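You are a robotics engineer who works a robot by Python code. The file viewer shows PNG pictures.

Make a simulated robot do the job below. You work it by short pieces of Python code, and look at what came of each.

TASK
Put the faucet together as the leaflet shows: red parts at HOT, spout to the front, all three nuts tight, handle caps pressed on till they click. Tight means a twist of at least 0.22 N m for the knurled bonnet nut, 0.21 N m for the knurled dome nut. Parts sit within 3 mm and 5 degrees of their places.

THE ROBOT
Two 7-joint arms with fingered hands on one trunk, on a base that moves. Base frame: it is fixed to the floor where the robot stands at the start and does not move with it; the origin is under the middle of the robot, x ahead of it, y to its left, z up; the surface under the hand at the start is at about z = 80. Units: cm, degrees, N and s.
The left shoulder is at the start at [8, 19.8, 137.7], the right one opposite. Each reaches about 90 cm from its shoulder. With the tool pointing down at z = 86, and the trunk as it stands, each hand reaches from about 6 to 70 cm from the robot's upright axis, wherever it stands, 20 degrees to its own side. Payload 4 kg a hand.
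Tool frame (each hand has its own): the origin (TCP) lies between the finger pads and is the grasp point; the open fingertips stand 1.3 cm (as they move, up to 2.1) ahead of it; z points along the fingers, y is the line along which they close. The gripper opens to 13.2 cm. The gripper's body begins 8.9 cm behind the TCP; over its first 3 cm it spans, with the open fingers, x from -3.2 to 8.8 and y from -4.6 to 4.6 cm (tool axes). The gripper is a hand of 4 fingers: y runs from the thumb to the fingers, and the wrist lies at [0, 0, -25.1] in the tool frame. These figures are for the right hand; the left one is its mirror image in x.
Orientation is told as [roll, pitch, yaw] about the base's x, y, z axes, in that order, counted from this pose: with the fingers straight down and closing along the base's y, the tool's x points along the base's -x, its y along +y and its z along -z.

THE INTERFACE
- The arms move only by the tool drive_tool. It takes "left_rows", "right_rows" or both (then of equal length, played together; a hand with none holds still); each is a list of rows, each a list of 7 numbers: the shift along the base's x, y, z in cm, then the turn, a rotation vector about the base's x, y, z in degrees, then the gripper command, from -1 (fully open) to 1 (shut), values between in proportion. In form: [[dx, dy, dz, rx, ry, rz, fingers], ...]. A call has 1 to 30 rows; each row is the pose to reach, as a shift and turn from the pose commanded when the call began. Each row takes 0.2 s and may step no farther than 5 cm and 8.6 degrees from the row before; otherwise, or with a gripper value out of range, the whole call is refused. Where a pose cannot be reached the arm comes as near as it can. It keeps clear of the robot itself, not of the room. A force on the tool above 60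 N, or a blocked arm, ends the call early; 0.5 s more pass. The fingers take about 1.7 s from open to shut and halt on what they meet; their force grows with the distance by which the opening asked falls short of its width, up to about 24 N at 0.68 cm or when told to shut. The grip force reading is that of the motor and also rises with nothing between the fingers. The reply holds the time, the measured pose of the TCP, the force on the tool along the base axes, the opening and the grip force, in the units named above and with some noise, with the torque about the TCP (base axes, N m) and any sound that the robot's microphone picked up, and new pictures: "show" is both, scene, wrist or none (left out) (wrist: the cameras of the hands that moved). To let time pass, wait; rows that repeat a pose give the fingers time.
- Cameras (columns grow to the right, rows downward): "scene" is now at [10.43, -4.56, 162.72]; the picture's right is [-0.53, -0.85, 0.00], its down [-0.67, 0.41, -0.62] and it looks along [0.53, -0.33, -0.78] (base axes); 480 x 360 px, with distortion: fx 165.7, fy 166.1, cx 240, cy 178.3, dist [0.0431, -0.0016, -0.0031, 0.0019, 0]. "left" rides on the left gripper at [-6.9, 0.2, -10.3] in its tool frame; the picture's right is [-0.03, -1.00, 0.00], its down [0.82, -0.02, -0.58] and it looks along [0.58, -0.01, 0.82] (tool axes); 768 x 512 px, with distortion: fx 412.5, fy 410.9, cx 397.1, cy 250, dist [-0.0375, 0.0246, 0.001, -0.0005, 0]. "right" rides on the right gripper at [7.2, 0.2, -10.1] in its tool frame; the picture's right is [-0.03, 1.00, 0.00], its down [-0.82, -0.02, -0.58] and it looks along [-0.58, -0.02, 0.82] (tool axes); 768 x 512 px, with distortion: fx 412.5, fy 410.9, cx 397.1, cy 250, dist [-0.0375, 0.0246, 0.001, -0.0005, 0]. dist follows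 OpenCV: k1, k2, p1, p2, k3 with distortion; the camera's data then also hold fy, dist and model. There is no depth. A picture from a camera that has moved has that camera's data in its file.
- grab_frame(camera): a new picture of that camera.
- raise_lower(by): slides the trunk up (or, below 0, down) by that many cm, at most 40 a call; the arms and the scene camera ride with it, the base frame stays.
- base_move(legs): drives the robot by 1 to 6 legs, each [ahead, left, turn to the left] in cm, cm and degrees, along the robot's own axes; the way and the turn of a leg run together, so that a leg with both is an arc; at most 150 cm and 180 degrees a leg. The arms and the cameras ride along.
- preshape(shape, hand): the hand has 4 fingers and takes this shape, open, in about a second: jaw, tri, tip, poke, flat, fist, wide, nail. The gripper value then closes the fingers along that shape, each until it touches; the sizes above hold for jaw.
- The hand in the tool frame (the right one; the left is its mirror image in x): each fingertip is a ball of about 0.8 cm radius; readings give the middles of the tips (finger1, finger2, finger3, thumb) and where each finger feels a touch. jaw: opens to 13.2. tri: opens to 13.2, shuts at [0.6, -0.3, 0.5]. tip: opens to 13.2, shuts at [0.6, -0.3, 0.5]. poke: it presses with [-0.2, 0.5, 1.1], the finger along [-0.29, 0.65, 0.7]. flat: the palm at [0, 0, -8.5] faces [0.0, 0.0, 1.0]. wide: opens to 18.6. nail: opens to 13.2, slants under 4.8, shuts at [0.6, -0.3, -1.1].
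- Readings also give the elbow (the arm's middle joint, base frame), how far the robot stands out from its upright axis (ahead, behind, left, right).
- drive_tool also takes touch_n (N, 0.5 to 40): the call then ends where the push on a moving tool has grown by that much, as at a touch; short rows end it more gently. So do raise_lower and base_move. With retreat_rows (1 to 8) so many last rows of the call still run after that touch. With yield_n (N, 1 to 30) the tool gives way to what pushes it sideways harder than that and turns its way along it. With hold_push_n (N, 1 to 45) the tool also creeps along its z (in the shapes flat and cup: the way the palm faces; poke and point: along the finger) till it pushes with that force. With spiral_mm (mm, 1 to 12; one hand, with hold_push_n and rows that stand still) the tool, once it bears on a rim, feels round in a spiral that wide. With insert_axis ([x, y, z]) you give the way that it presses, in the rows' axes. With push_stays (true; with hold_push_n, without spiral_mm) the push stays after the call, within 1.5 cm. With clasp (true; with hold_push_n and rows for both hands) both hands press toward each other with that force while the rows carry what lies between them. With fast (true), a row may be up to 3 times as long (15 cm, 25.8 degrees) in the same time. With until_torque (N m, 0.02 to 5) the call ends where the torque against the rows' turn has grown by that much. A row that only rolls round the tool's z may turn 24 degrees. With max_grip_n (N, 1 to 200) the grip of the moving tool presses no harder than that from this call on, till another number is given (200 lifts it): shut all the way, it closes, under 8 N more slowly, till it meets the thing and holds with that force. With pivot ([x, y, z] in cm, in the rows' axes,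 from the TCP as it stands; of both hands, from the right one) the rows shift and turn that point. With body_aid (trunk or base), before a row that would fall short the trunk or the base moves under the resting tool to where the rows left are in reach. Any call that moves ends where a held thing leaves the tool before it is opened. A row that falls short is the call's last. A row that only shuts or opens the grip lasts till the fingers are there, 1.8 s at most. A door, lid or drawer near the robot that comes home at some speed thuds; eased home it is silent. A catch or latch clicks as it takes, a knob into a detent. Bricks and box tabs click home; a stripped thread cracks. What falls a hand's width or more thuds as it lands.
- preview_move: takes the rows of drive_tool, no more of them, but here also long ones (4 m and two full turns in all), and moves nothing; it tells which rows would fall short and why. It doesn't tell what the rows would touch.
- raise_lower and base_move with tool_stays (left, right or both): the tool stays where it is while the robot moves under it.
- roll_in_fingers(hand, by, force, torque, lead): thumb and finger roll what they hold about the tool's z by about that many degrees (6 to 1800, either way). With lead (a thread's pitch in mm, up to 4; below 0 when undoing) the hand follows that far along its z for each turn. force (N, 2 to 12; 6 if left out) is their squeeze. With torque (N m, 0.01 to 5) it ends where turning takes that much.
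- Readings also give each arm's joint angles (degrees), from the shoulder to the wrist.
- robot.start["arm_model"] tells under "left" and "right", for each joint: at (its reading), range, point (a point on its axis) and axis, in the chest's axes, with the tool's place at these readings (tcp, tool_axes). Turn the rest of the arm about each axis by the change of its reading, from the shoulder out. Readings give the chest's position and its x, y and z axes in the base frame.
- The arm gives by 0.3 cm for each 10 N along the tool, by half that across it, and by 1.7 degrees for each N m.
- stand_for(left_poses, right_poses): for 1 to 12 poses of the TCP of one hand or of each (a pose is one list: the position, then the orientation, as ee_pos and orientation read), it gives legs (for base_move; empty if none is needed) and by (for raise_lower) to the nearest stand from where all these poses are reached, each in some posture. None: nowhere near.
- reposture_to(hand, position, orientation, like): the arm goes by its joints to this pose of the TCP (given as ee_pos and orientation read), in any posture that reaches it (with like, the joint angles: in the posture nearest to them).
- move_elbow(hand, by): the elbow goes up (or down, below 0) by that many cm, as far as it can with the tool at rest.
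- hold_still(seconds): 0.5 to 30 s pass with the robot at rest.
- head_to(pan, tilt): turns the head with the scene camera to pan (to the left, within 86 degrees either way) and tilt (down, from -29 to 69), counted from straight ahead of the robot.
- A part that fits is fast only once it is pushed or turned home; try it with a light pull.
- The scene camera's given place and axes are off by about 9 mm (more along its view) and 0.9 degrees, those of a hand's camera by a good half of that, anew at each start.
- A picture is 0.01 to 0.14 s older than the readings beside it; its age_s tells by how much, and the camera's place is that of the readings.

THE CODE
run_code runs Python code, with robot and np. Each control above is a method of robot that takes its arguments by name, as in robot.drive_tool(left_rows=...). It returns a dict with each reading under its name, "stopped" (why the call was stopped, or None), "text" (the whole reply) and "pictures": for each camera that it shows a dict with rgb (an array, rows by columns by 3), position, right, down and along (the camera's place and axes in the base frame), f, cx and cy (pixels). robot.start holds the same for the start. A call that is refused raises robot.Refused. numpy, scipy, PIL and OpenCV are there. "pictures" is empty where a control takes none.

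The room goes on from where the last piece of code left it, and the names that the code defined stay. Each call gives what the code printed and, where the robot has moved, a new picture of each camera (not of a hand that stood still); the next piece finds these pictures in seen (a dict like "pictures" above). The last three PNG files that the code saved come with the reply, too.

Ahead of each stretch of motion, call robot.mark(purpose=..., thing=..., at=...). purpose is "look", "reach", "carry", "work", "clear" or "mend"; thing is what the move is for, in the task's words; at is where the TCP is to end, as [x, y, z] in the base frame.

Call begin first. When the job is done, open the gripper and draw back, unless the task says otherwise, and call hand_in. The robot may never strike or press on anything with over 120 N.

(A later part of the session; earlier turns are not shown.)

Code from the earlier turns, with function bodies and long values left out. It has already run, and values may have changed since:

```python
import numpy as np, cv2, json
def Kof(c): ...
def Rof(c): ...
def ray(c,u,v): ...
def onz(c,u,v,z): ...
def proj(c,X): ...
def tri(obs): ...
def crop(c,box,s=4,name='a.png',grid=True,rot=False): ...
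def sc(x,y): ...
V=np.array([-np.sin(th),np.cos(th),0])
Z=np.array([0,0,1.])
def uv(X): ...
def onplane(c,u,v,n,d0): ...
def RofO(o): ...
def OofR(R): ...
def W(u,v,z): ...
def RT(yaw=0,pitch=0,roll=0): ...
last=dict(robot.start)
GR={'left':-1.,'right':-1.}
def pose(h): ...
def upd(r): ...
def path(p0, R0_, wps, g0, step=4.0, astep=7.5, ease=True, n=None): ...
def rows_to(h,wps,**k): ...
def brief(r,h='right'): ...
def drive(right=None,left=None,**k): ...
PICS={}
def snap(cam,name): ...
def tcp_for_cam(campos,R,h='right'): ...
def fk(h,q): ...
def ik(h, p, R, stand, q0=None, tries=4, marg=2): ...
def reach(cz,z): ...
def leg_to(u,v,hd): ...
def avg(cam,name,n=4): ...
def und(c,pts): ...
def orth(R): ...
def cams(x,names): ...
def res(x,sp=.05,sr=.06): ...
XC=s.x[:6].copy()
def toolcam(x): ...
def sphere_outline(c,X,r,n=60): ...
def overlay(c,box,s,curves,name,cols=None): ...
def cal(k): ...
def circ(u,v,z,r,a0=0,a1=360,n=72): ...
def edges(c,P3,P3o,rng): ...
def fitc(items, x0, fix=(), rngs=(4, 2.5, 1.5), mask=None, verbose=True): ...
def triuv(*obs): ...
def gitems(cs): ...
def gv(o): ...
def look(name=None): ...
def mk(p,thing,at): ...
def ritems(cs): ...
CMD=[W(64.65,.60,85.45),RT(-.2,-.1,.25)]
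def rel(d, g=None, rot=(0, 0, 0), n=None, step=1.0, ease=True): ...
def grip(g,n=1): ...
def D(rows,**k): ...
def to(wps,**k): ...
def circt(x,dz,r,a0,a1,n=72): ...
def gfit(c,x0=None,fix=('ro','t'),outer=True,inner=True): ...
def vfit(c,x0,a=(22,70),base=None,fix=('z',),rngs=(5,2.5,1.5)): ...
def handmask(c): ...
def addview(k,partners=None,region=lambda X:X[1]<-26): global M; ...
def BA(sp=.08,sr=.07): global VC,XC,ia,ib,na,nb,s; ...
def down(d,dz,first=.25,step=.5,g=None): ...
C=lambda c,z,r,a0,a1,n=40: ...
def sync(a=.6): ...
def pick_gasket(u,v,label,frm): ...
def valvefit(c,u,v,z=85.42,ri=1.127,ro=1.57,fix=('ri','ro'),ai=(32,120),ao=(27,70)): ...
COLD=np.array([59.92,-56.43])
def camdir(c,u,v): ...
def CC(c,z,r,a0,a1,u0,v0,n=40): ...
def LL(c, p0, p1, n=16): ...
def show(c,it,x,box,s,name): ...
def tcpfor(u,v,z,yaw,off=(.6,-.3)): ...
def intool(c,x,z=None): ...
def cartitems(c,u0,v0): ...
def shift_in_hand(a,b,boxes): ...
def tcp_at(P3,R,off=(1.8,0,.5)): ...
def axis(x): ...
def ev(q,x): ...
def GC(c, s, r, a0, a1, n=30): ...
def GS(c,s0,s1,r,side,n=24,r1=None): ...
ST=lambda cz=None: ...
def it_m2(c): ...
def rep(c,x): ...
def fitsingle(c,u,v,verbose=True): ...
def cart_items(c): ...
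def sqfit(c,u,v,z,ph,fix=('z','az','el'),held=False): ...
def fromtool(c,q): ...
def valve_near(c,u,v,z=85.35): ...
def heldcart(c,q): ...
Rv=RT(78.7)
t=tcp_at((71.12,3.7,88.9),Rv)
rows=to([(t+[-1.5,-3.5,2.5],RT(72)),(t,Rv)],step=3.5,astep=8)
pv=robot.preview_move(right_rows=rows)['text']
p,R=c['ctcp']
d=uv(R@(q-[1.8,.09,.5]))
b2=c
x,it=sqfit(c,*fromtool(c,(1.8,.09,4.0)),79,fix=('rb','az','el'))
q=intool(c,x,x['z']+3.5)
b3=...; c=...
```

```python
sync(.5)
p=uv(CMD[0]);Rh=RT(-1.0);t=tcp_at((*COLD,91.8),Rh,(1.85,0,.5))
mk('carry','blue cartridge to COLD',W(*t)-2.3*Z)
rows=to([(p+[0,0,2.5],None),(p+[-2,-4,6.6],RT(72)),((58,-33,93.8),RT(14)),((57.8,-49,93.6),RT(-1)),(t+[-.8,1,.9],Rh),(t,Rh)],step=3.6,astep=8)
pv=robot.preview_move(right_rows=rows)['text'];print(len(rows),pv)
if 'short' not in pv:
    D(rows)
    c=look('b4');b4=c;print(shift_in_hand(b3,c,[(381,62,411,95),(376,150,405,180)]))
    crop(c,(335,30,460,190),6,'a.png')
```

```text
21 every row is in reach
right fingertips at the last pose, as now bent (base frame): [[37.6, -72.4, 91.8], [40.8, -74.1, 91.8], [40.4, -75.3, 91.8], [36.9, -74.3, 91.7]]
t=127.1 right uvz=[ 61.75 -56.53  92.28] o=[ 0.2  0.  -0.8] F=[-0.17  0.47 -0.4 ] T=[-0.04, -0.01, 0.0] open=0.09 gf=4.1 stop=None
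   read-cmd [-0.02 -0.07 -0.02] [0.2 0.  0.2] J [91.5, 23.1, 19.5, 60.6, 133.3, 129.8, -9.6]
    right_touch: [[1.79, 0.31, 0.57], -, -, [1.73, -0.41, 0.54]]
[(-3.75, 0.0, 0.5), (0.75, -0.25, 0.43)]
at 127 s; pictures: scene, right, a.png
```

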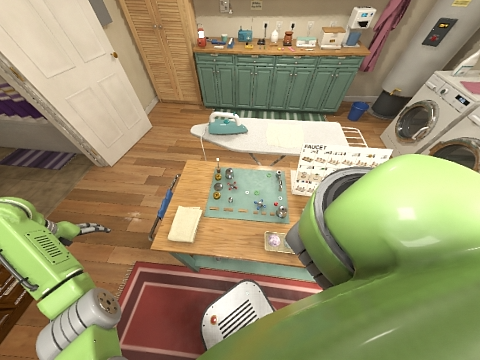

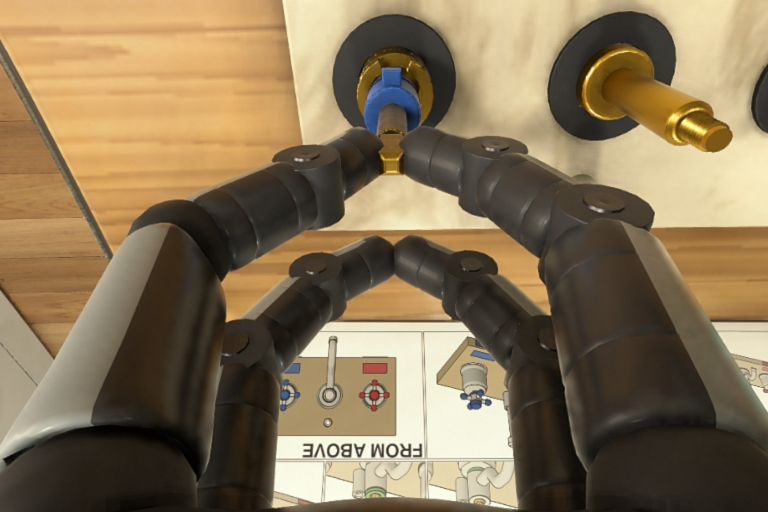

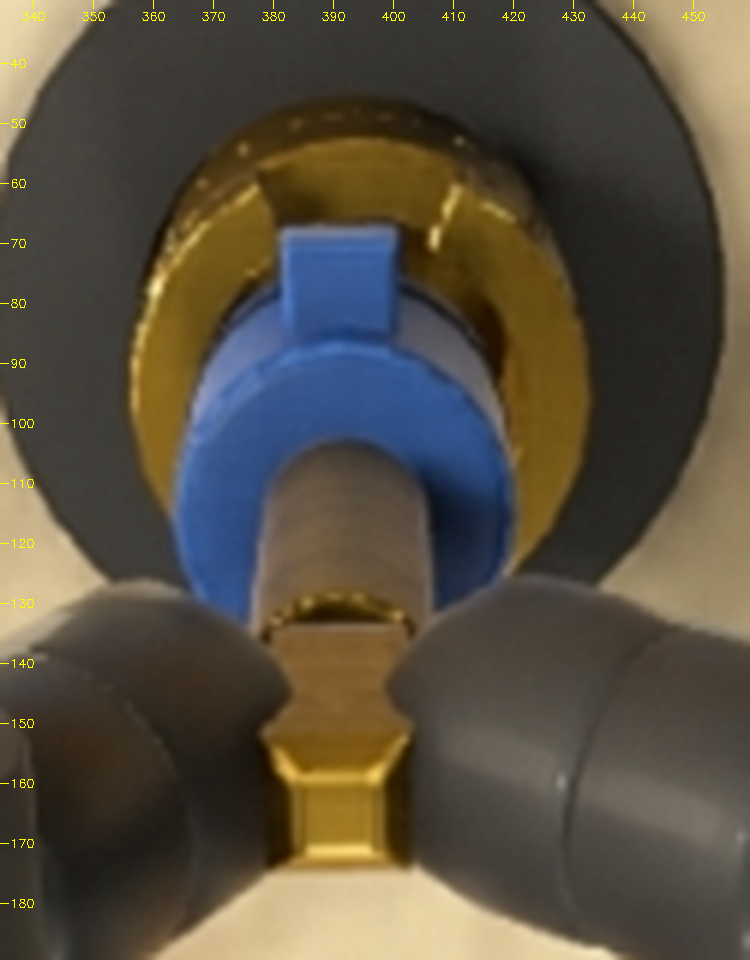

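```python
x,it=heldcart(c,(1.87,-.07,4.03))
u0,v0=x['u'],x['v']+.08
iv=[CC(c,'z','ro',75,150,u0,v0),CC(c,'z','ro',-150,-75,u0,v0)]
ig=[CC(c,'z',2.89,60,100,u0,v0),CC(c,'z',2.89,-100,-60,u0,v0),CC(c,'z-.26',2.89,115,245,u0,v0)]
yg=fitc(ig,dict(u=u0,v=v0,z=82.72),rngs=(6,3,1.5))
y2=fitc(iv,dict(u=u0,v=v0,ro=1.58,z=yg['z']+2.62),fix=('z',),rngs=(5,3,1.5))
print('valve - cartridge',y2['u']-x['u'],y2['v']-x['v'],y2['z']-(x['z']-2.15))
for p in [(377.5,60.3),(410.7,60.3)]:
    q=uv(onz(c,*p,y2['z']))-[y2['u'],y2['v'],0];print(np.degrees(np.arctan2(q[1],q[0])))
a_,b_=[uv(onz(c,*p,x['z']+4)) for p in [(378.5,174.2),(403,173.8)]];print('square',np.degrees(np.arctan2(*(b_-a_)[1::-1]))-90)
overlay(c,(325,10,470,190),6,[proj(c,f(x)) for _,f in it]+[proj(c,f(y2)) for _,f in iv]+[proj(c,f(yg)) for _,f in ig],'a.png')
```

```text
{'u': 59.862, 'v': -56.552, 'z': np.float64(88.179), 'az': 0, 'el': 90, 'rb': 1.028, 'rs': 0.5, 'ph': -0.235, 'hl': 0.87, 'wl': 0.327} n 138 med 0.02
held [ 1.85 -0.07  4.03]
{'u': 59.996, 'v': -56.479, 'z': 82.683} n 120 med 0.02
{'u': 59.915, 'v': -56.447, 'ro': 1.589, 'z': 85.303} n 72 med 0.13
valve - cartridge 0.05291827089325807 0.10468965704711763 -0.7258498816200358
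-156.27488162740596
154.00331731924086
square -0.6901039376752607
at 127 s; pictures: a.png
```

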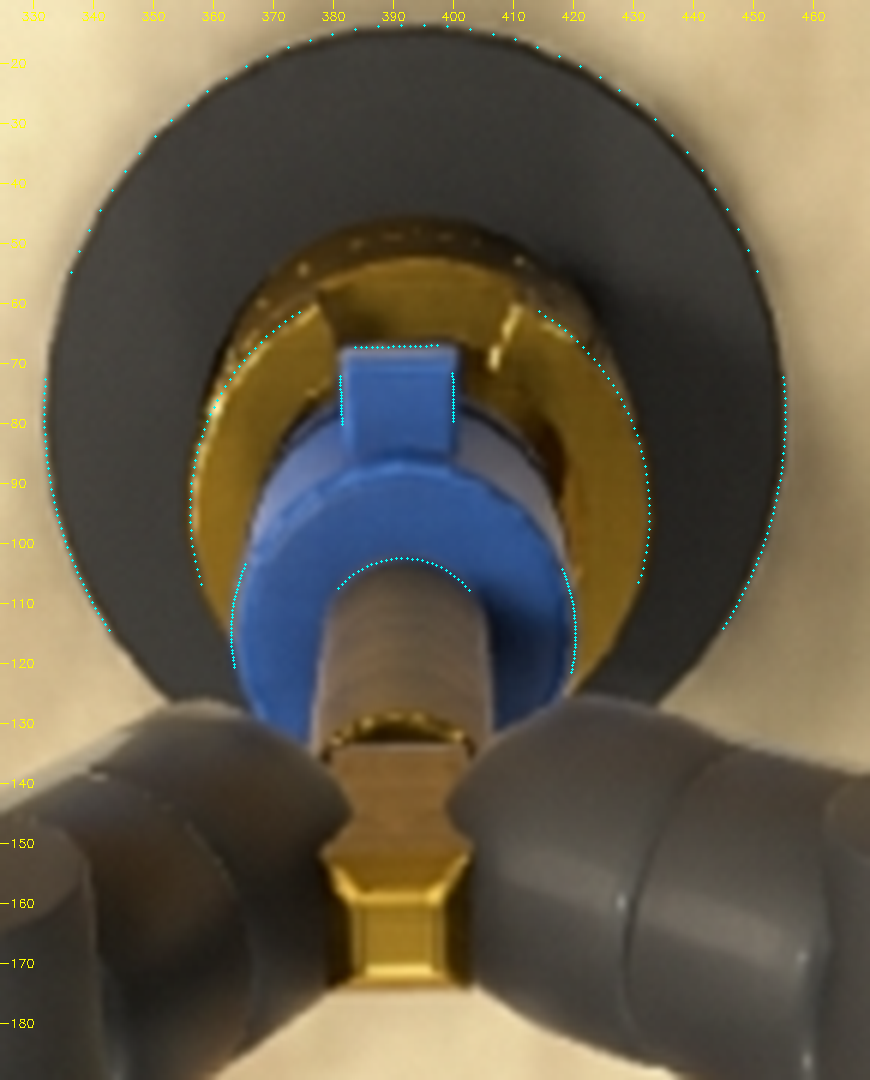

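```python
z0=uv(pose('right')[0])[2]
D(down((.04,.10),3.0,first=.3,step=.35),touch_n=2)
sank=z0-uv(pose('right')[0])[2];print('sank',sank)
c=look('b5');print(shift_in_hand(b4,c,[(378,62,405,92),(376,150,405,178)]))
crop(c,(335,30,460,190),6,'a.png')
if sank>2.05:
    mk('clear','blue cartridge',pose('right')[0]+3*Z)
    D(grip(gv(3.2)))
    c=look('b6');crop(c,(335,30,460,190),6,'b.png')
```

```text
t=129.3 right uvz=[ 61.93 -56.48  90.07] o=[ 0.1  0.  -0.8] F=[-0.69 -0.14  0.9 ] T=[-0.01, 0.01, -0.01] open=0.1 gf=3.7 stop=stopped in row 8 (right hand): the force on the tool changed by as much as was asked; the commanded pose now lies on the row's line, as far along as the tool got
   read-cmd [0. 0. 0.] [0. 0. 0.] J [91.4, 24.0, 16.4, 59.6, 136.8, 124.1, -5.9]
    right_touch: [[1.82, 0.28, 0.6], -, -, [1.73, -0.35, 0.51]]
    stopped in row 8 (right hand): the force on the tool changed by as much as was asked; the commanded pose now lies on the row's line, as far along as the tool got
sank 2.210000000000008
[(1.25, -1.0, 0.45), (0.25, 0.75, 0.92)]
t=131.3 right uvz=[ 61.74 -56.34  90.1 ] o=[ 0.1 -0.1 -0.8] F=[-0.29  0.21 -0.4 ] T=[0.04, 0.01, -0.01] open=3.1 gf=0.1 stop=None
   read-cmd [-0.19  0.14  0.03] [-0.  -0.1  0. ] J [91.3, 23.7, 16.5, 59.9, 136.7, 124.4, -6.0]
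at 131 s; pictures: scene, right, a.png, b.png
```

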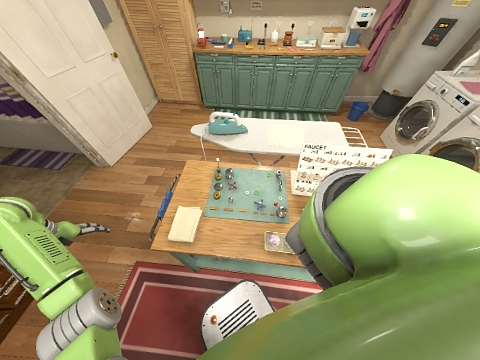

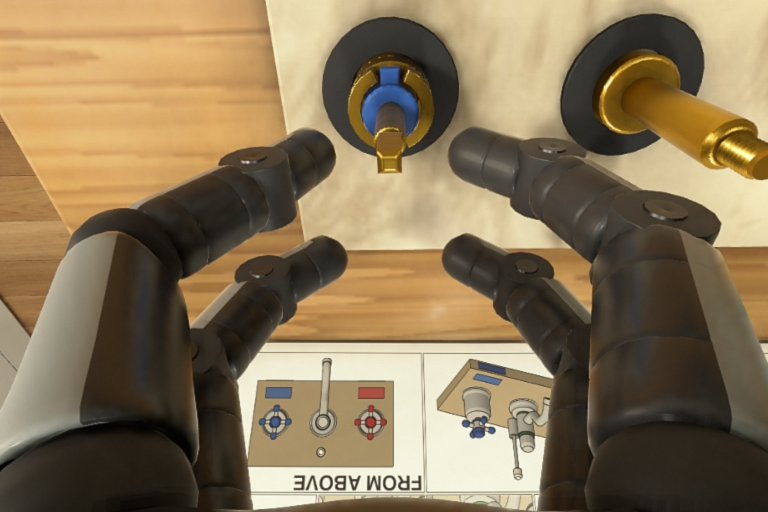

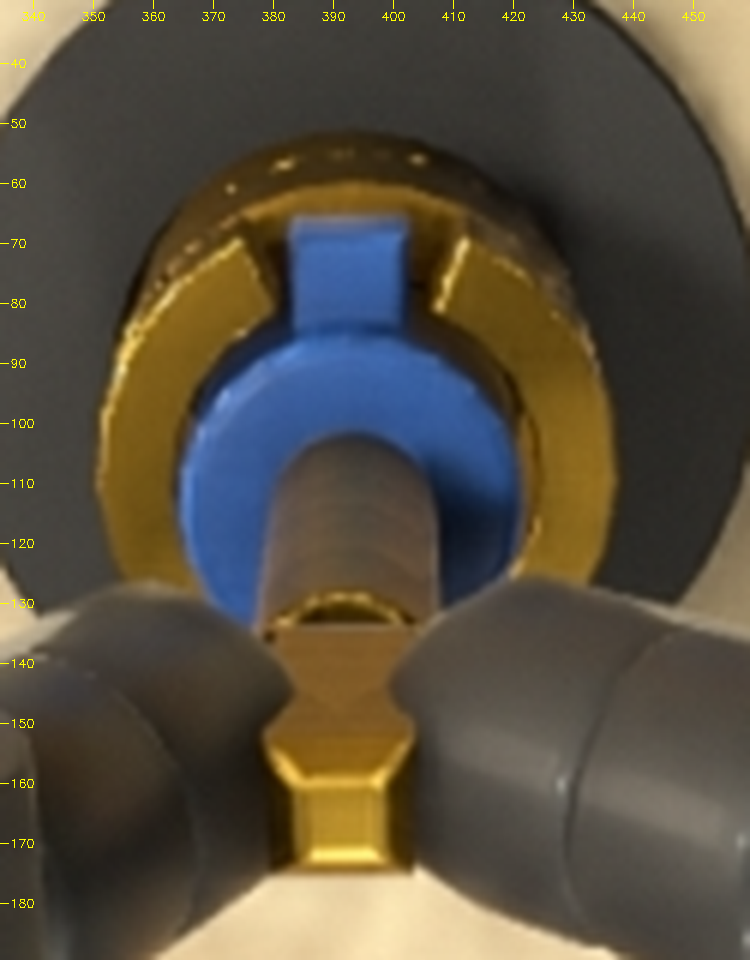

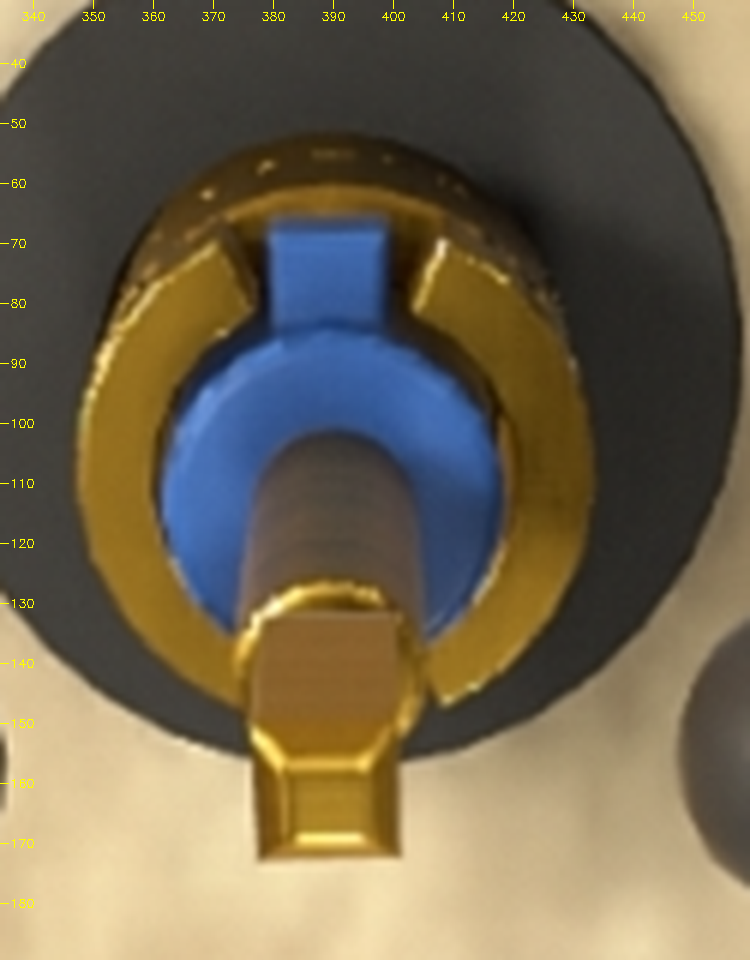

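```python
n7=cal('n7');rc5=cal('rc5');m1=cal('m1');R0c=cal('R0');rc2=cal('rc2');r1c=cal('r1')
print('white1');triuv(('r1',236.5,187),('R0',344,385.5),('rc2',77.5,168))
print('red cap');triuv(('r1',292,168),('rc1',205,153),('rc2',165,150))
print('spout hub top');triuv(('R0',312,487.5),('n7',507,477),('m1',422,436))
print('nozzle');triuv(('R0',336,422),('n7',521,378),('m1',406,363),('rc5',326,352))
print('green1');triuv(('R0',358,466),('r1',224.5,342),('g1',245.5,437),('rc5',351.5,436))
crop(n7,(470,360,560,495),6,'a.png');crop(rc5,(260,335,380,490),6,'b.png');crop(cal('leafA'),(590,0,768,160),5,'c.png')
```

```text
white1
[ 74.84 -20.07  81.34] [array([0. , 0.2]), array([ 0.3, -0.4]), array([-1.2, -0.1])]
red cap
[ 70.99 -17.46  81.27] [array([0.2, 0.2]), array([-0.7, -0.3]), array([0.7, 0.1])]
spout hub top
[ 91.08 -19.6   85.06] [array([-0.6,  0.6]), array([1.5, 0.9]), array([-0.8, -1.6])]
nozzle
[ 78.55 -19.82  83.47] [array([-0.1, -0.4]), array([ 0.9, -1.2]), array([0.3, 0.3]), array([-1.6,  1.2])]
green1
[ 91.6  -13.75  81.08] [array([-0.1, -0.1]), array([-0. , -0.4]), array([0.1, 0.5]), array([0.2, 0. ])]
at 131 s; pictures: a.png, b.png, c.png
```

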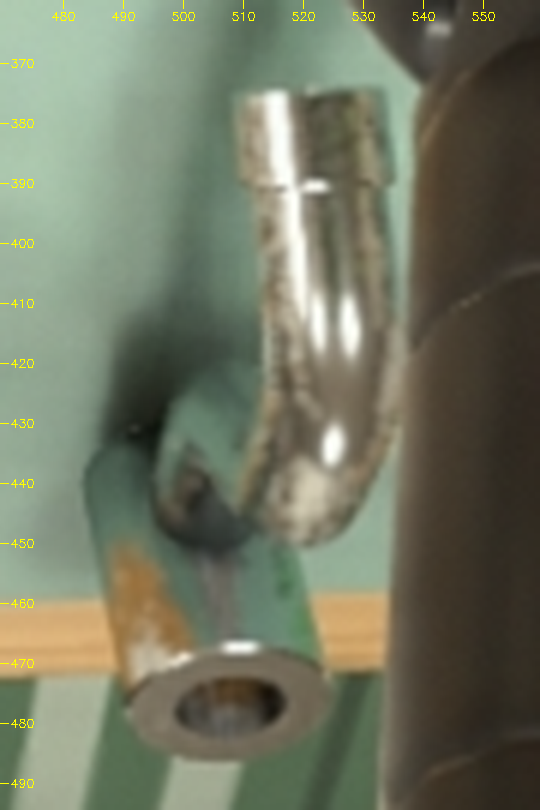

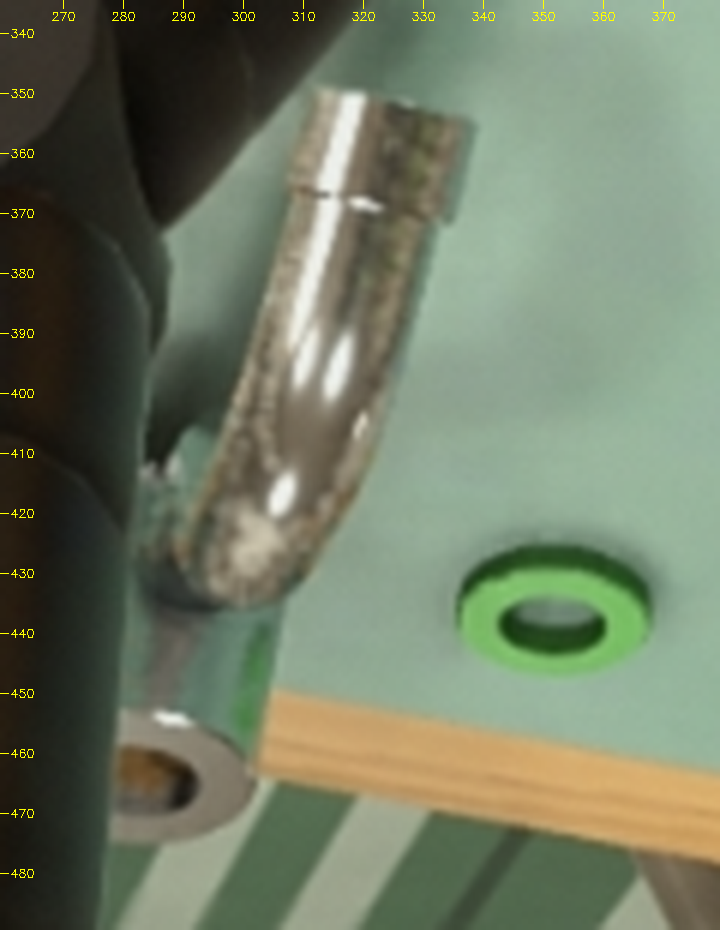

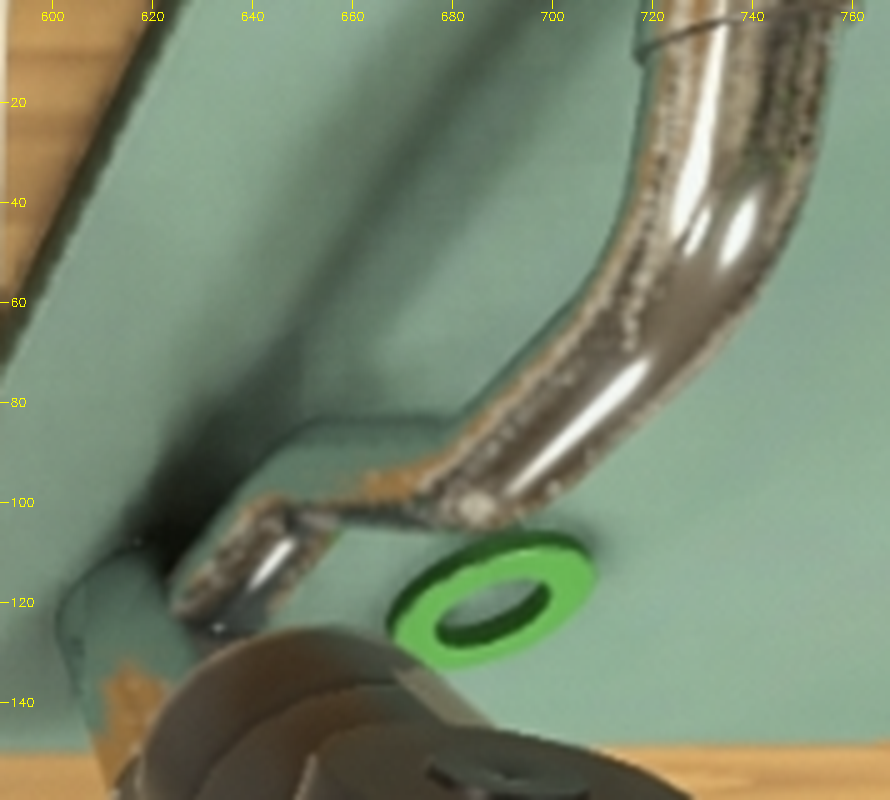

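```python
tc=toolcam(XC)
for nm,ps in dict(open13=[(690,156),(738,224)],o6=[(604,151),(714,220)],o2=[(534,147),(647,208)],o0=[(487,147),(597,203)]).items():
    for xx in (2.8,3.1): print(nm,xx,[onplane(tc,*p,np.array([1.,0,0]),xx) for p in ps])
leafA=cal('leafA')
print('nozzle edges');triuv(('n7',508.7,375),('rc5',312,349.5));triuv(('n7',533.5,374.5),('rc5',338.5,355))
triuv(('n7',509,390.5),('rc5',307.5,366),('leafA',717,10));triuv(('n7',535,390),('rc5',335,371.5))
for p in [(521,374.5),(522,391),(524,420),(523,435),(520,450)]: print(p,uv(onplane(n7,*p,V,-19.75)))
for p in [(740,5),(735,45),(715,72),(683,97),(650,95),(635,118)]: print(p,uv(onplane(leafA,*p,V,-19.72)))
r1c=cal('r1');crop(r1c,(180,130,330,290),6,'a.png');crop(cal('rc2'),(0,110,210,300),5,'b.png')
```

```text
open13 2.8 [array([ 2.8 ,  6.66, -2.09]), array([ 2.8 ,  5.73, -4.99])]
open13 3.1 [array([ 3.1 ,  6.11, -2.81]), array([ 3.1 ,  5.26, -5.47])]
o6 2.8 [array([ 2.8 ,  4.85, -1.76]), array([ 2.8 ,  5.42, -4.85])]
o6 3.1 [array([ 3.1 ,  4.45, -2.51]), array([ 3.1 ,  4.98, -5.34])]
o2 2.8 [array([ 2.8 ,  3.31, -1.48]), array([ 2.8 ,  4.5 , -4.42])]
o2 3.1 [array([ 3.1 ,  3.04, -2.25]), array([ 3.1 ,  4.13, -4.95])]
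o0 2.8 [array([ 2.8 ,  2.21, -1.46]), array([ 2.8 ,  3.68, -4.22])]
o0 3.1 [array([ 3.1 ,  2.03, -2.23]), array([ 3.1 ,  3.38, -4.77])]
nozzle edges
[ 79.39 -20.56  82.66] [array([-0.1,  0.5]), array([ 0.3, -0.5])]
[ 78.84 -18.78  83.07] [array([-0. ,  0.1]), array([ 0.1, -0.1])]
[ 79.57 -20.69  84.02] [array([1.6, 0.8]), array([-0.8, -0.3]), array([-1.2, -1. ])]
[ 79.87 -18.66  83.72] [array([ 0.1, -0.3]), array([-0.2,  0.3])]
(521, 374.5) [ 78.82 -19.75  83.05]
(522, 391) [ 79.73 -19.75  83.91]
(524, 420) [ 81.25 -19.75  85.43]
(523, 435) [ 82.55 -19.75  85.9 ]
(520, 450) [ 84.44 -19.75  86.07]
(740, 5) [ 79.2  -19.72  84.26]
(735, 45) [ 80.35 -19.72  85.97]
(715, 72) [ 82.02 -19.72  86.16]
(683, 97) [ 84.71 -19.72  85.42]
(650, 95) [ 87.3  -19.72  82.59]
(635, 118) [ 89.57 -19.72  82.74]
at 131 s; pictures: a.png, b.png
```

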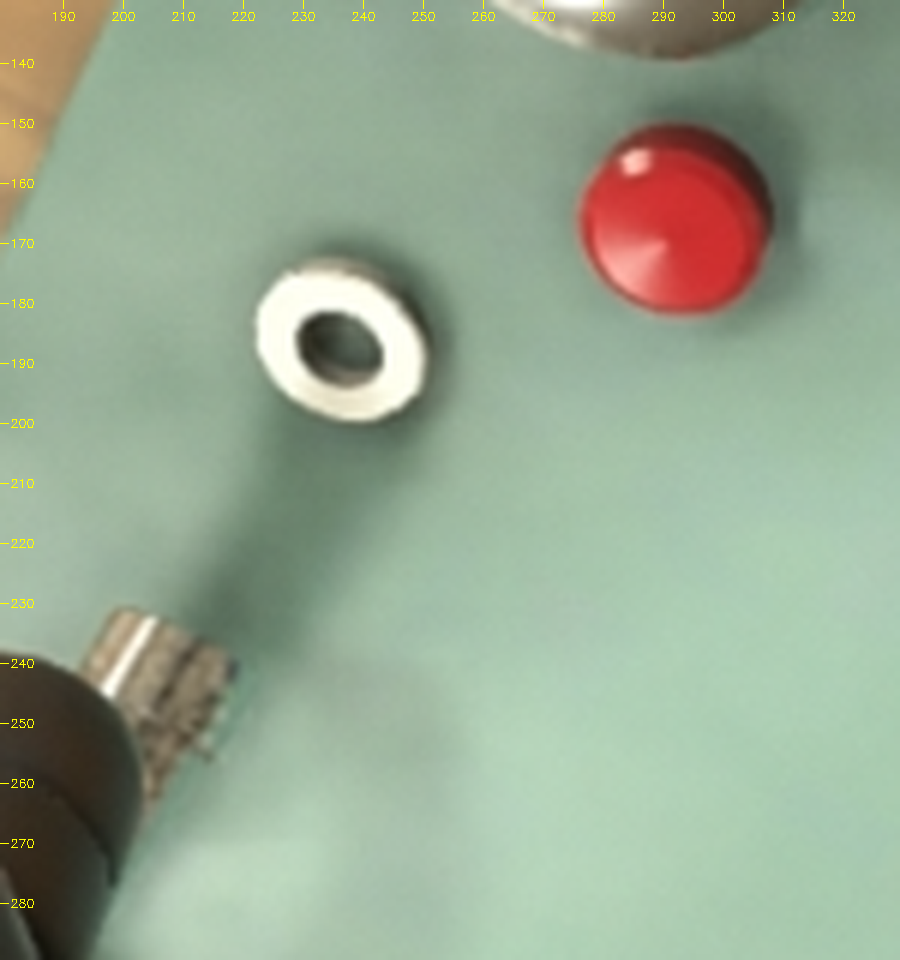

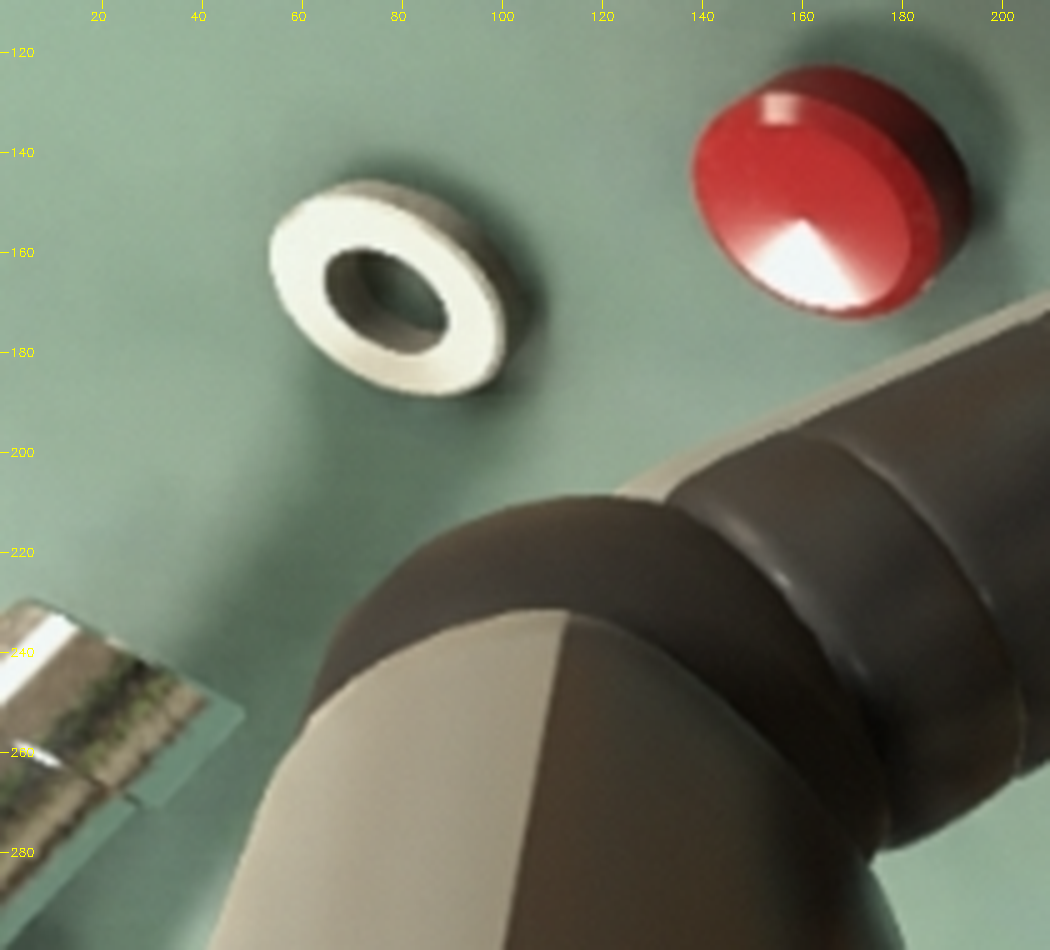

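```python
sync(.8)
p=uv(CMD[0]);W2=np.array([76.76,-.72]);W1=np.array([74.84,-20.07])
mk('reach','white washer',W(W2[0]+1.8,W2[1],81.5))
t=tcp_at((*W2,87.5),RT(0))
rows=to([(p+[0,0,3],None),((62.5,-48,93.6),RT(0)),((66,-28,93.4),RT(0),gv(8)),(t+[-1.5,-4,2.5],RT(0),-1),(t,RT(0),-1)],step=4.2)
pv=robot.preview_move(right_rows=rows)['text'];print(len(rows),pv)
if 'short' not in pv:
    D(rows)
    r=upd(robot.preshape(shape='nail',hand='right'));GR['right']=-1;print(r['right_fingertips'],r['right_opening'])
    c=look('w1');w1=c
    x=fitc(ritems([c]),dict(u=W2[0],v=W2[1],z=81.4,ro=1.0,ri=.53),fix=('z',),rngs=(6,3,1.5));print(intool(c,x))
    crop(c,(340,50,450,150),8,'a.png')
```

```text
17 every row is in reach
right fingertips at the last pose, as now bent (base frame): [[72.7, -24.5, 87.5], [76.2, -25.6, 87.5], [74.5, -30.1, 87.5], [71.1, -28.9, 87.4]]
t=135.5 right uvz=[78.34 -0.62 88.05] o=[ 0.   0.  -0.4] F=[-0.14  0.38 -0.2 ] T=[0.02, 0.01, 0.01] open=13.19 gf=0.0 stop=None
   read-cmd [-0.22  0.1   0.05] [ 0.   0.  -0.4] J [20.8, 24.5, 6.4, 69.3, 136.6, 124.3, 64.1]
[[1.76, 7.35, 0.53], [-1.84, 7.38, 0.58], [-1.79, -7.38, 0.6], [1.82, -7.46, 0.57]] 13.19
{'u': 76.816, 'v': -0.793, 'z': 81.4, 'ro': 1.027, 'ri': 0.544} n 144 med 0.01
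[ 1.53 -0.08  6.74]
at 136 s; pictures: scene, right, a.png
```

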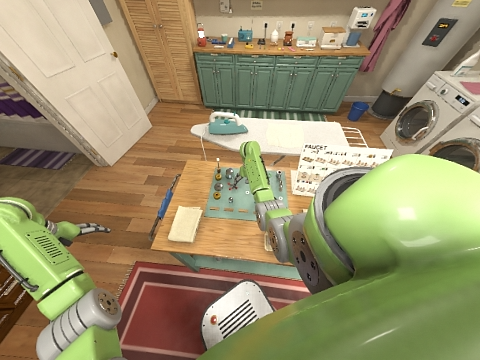

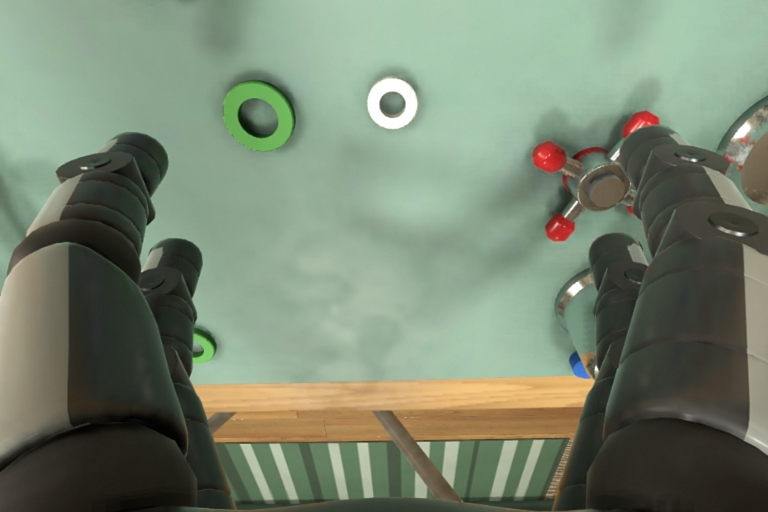

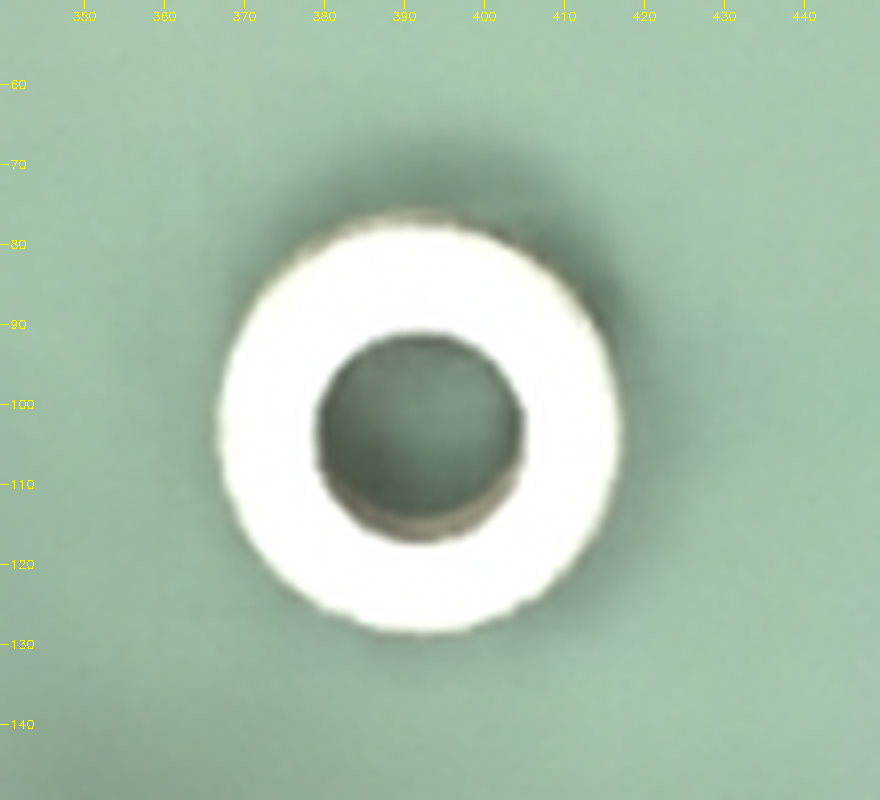

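```python
p,R=c['ctcp'];q=intool(c,x);d=uv(R@(q-[1.8,0,2.6]));print(d)
p0=uv(CMD[0])
D(to([(p0+[d[0],d[1],-1.2],RT(.2),gv(3.0)),(p0+d,RT(.2),gv(3.0))],n=9))
print(last['right_fingertips'])
c=look('w2');w2=c
def wfit(c,q,ro=1.015,fix=('ro',),arc=75,rngs=(6,3,1.5),ri=.545,**k):
    e=fromtool(c,q);u0,v0=e[:2]
    it=[CC(c,'z','ro',-arc,arc,u0,v0),CC(c,'z','ri',100,260,u0,v0),CC(c,'z','ri',-90,90,u0,v0)][:2]
    x=fitc(it,dict(u=e[0],v=e[1],z=e[2],ro=ro,ri=ri,**k),fix=fix,rngs=rngs);print('in tool',intool(c,x));return x,it
x,it=wfit(c,(1.8,0,2.6),fix=('z',));show(c,it,x,(280,70,510,290),5,'a.png')
```

```text
[ 0.26 -0.08 -4.14]
t=138.7 right uvz=[78.66 -0.65 83.89] o=[0. 0. 0.] F=[0.09 0.03 0.2 ] T=[-0.01, -0.03, -0.01] open=3.11 gf=0.0 stop=None
   read-cmd [-0.16  0.14  0.03] [ 0.   0.  -0.2] J [20.9, 27.2, 1.7, 63.5, 143.1, 112.8, 69.9]
[[1.79, 2.17, -1.13], [-1.81, 2.2, -1.1], [-1.85, -2.17, -1.14], [1.81, -2.77, -0.83]]
{'u': 76.801, 'v': -0.676, 'z': np.float64(81.261), 'ro': 1.035, 'ri': 0.544} n 80 med 0.01
in tool [1.78 0.   2.6 ]
at 139 s; pictures: scene, right, a.png
```

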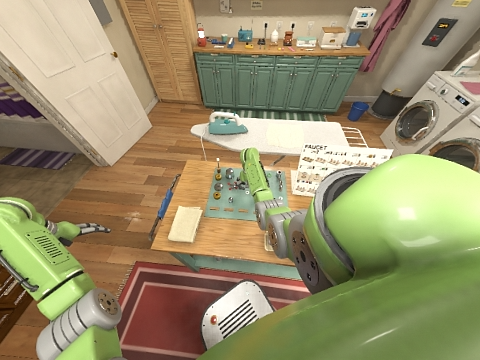

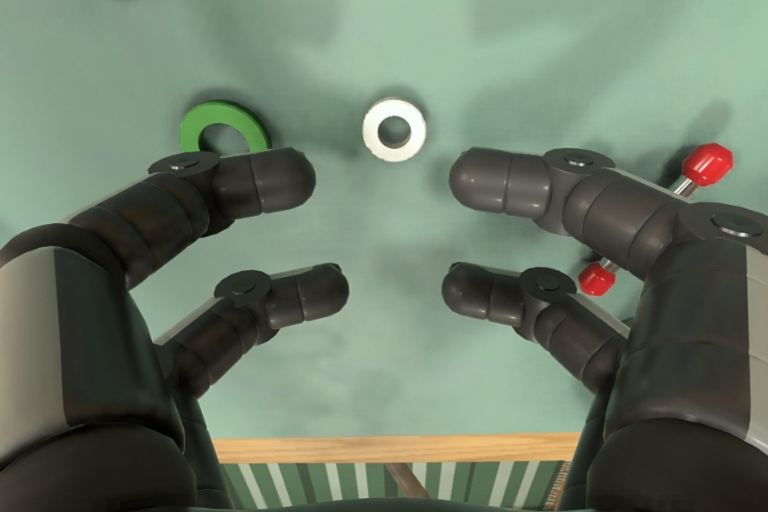

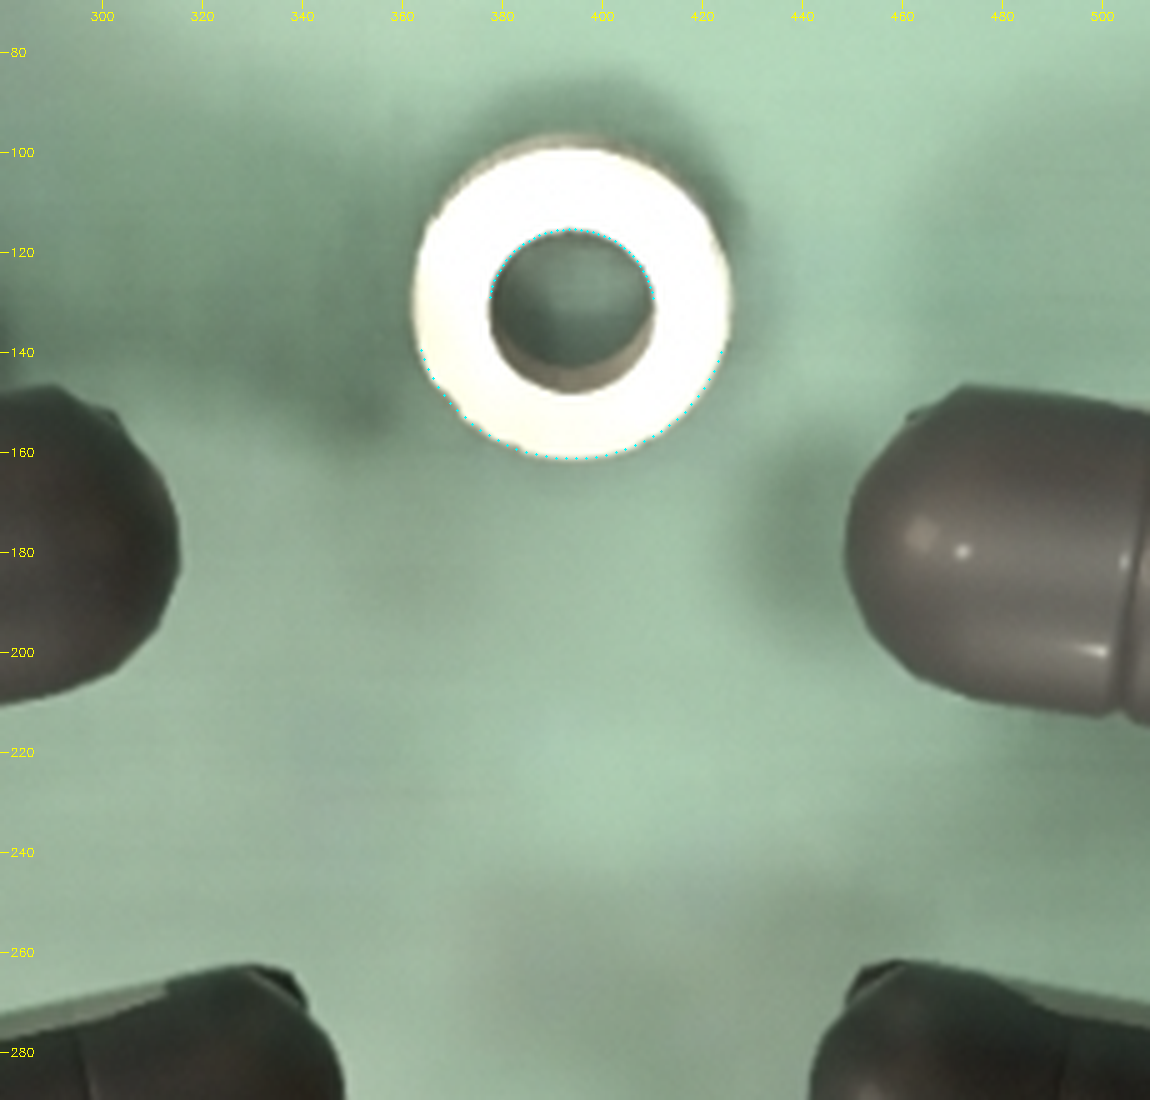

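```python
D(down((.02,0),3.6,first=1.0,step=.5),touch_n=2.5)
print(last['right_fingertips'])
c=look('w3');w3=c
x,it=wfit(c,(1.8,0,-.7),ro=1.03,rngs=(9,4,1.5));show(c,it,x,(280,110,510,310),5,'a.png')
```

```text
t=140.9 right uvz=[78.72 -0.71 80.61] o=[-0.1  0.   0. ] F=[ 0.36 -0.4   0.  ] T=[0.02, -0.01, 0.0] open=3.1 gf=0.0 stop=stopped in row 7 (right hand): the force on the tool changed by as much as was asked; the commanded pose now lies on the row's line, as far along as the tool got
   read-cmd [0. 0. 0.] [0. 0. 0.] J [21.0, 29.8, -1.8, 57.9, 147.6, 103.6, 74.4]
    stopped in row 7 (right hand): the force on the tool changed by as much as was asked; the commanded pose now lies on the row's line, as far along as the tool got
[[1.82, 2.33, -1.15], [-1.81, 2.29, -1.11], [-1.81, -2.33, -1.15], [1.79, -2.35, -1.15]]
{'u': 76.934, 'v': -0.563, 'z': 81.251, 'ro': 1.03, 'ri': 0.548} n 80 med 0.02
in tool [ 1.78  0.04 -0.71]
at 141 s; pictures: scene, right, a.png
```

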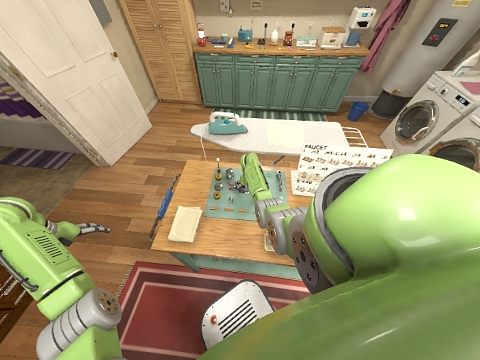

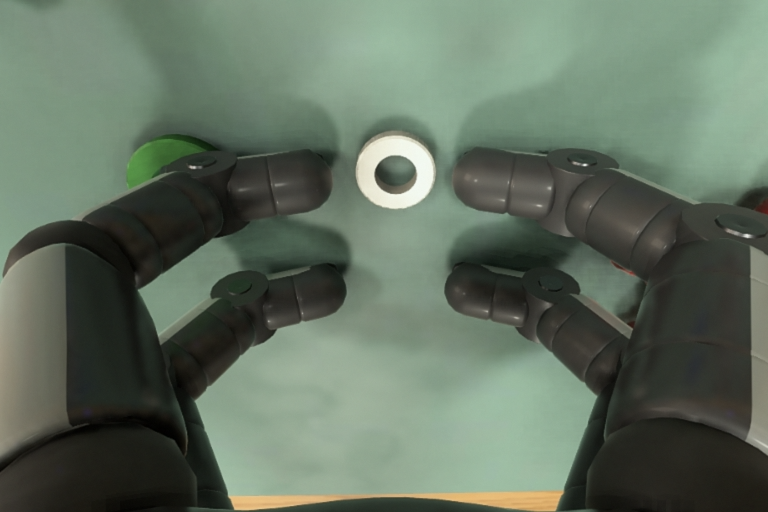

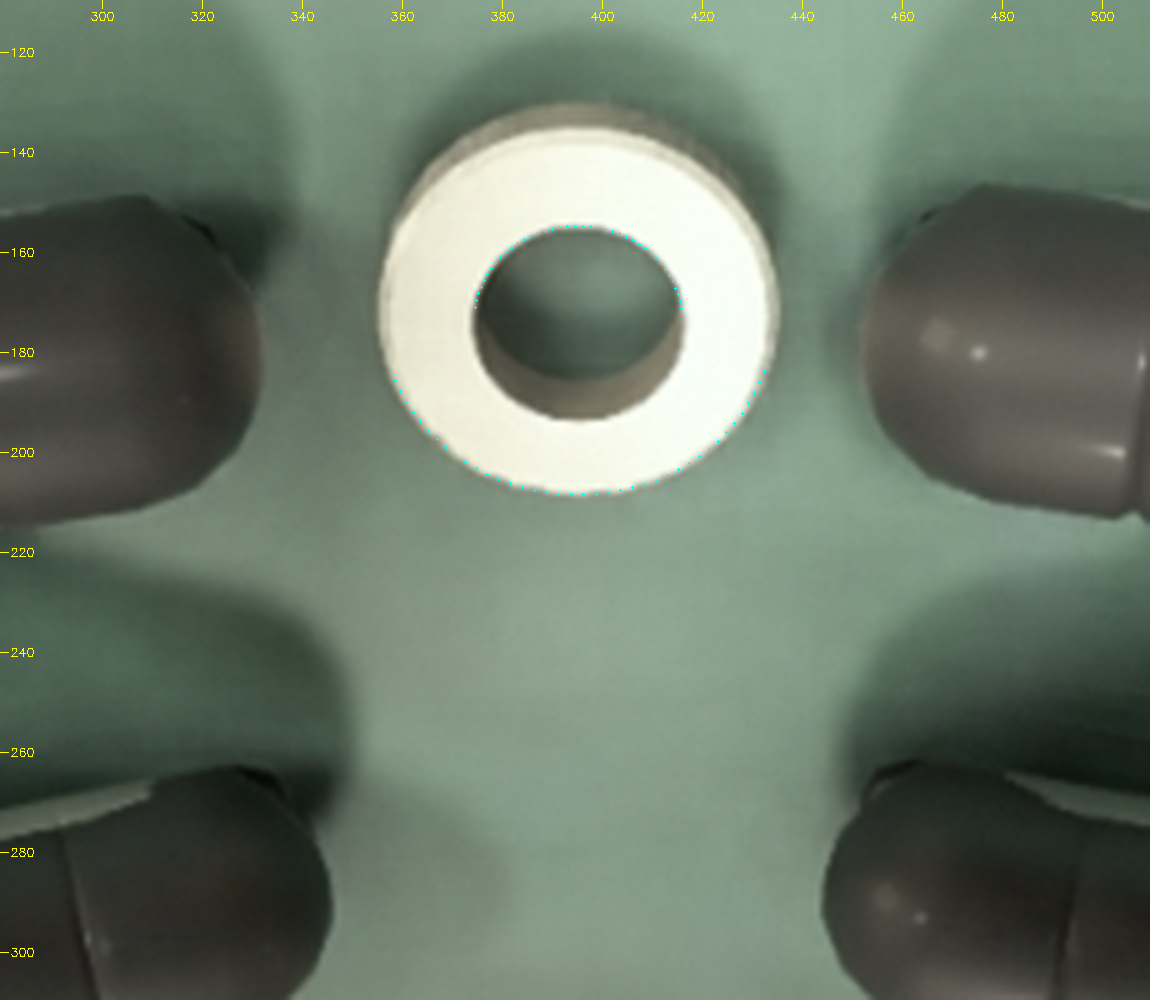

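```python
g0=GR['right']
D(grip(g0,2)+grip(1,1),max_grip_n=5,hold_push_n=3)
print(last['right_fingertips'])
c=look('w4');w4=c
crop(c,(320,110,470,250),7,'a.png')
```

```text
t=142.0 right uvz=[78.87 -0.63 80.38] o=[-0.1  0.1  0. ] F=[-0.19 -0.07  3.1 ] T=[-0.05, 0.02, -0.01] open=2.0 gf=0.0 stop=None
   read-cmd [0. 0. 0.] [0. 0. 0.] J [20.9, 30.3, -2.1, 57.2, 147.7, 103.2, 74.7]
    right_touch: [[1.8, 1.27, -0.58], -, -, [1.87, -4.16, -0.86]]
[[1.79, 1.61, -1.05], [-1.75, 1.72, -1.13], [-1.83, -1.6, -1.21], [1.86, -1.74, -1.12]]
at 142 s; pictures: scene, right, a.png
```

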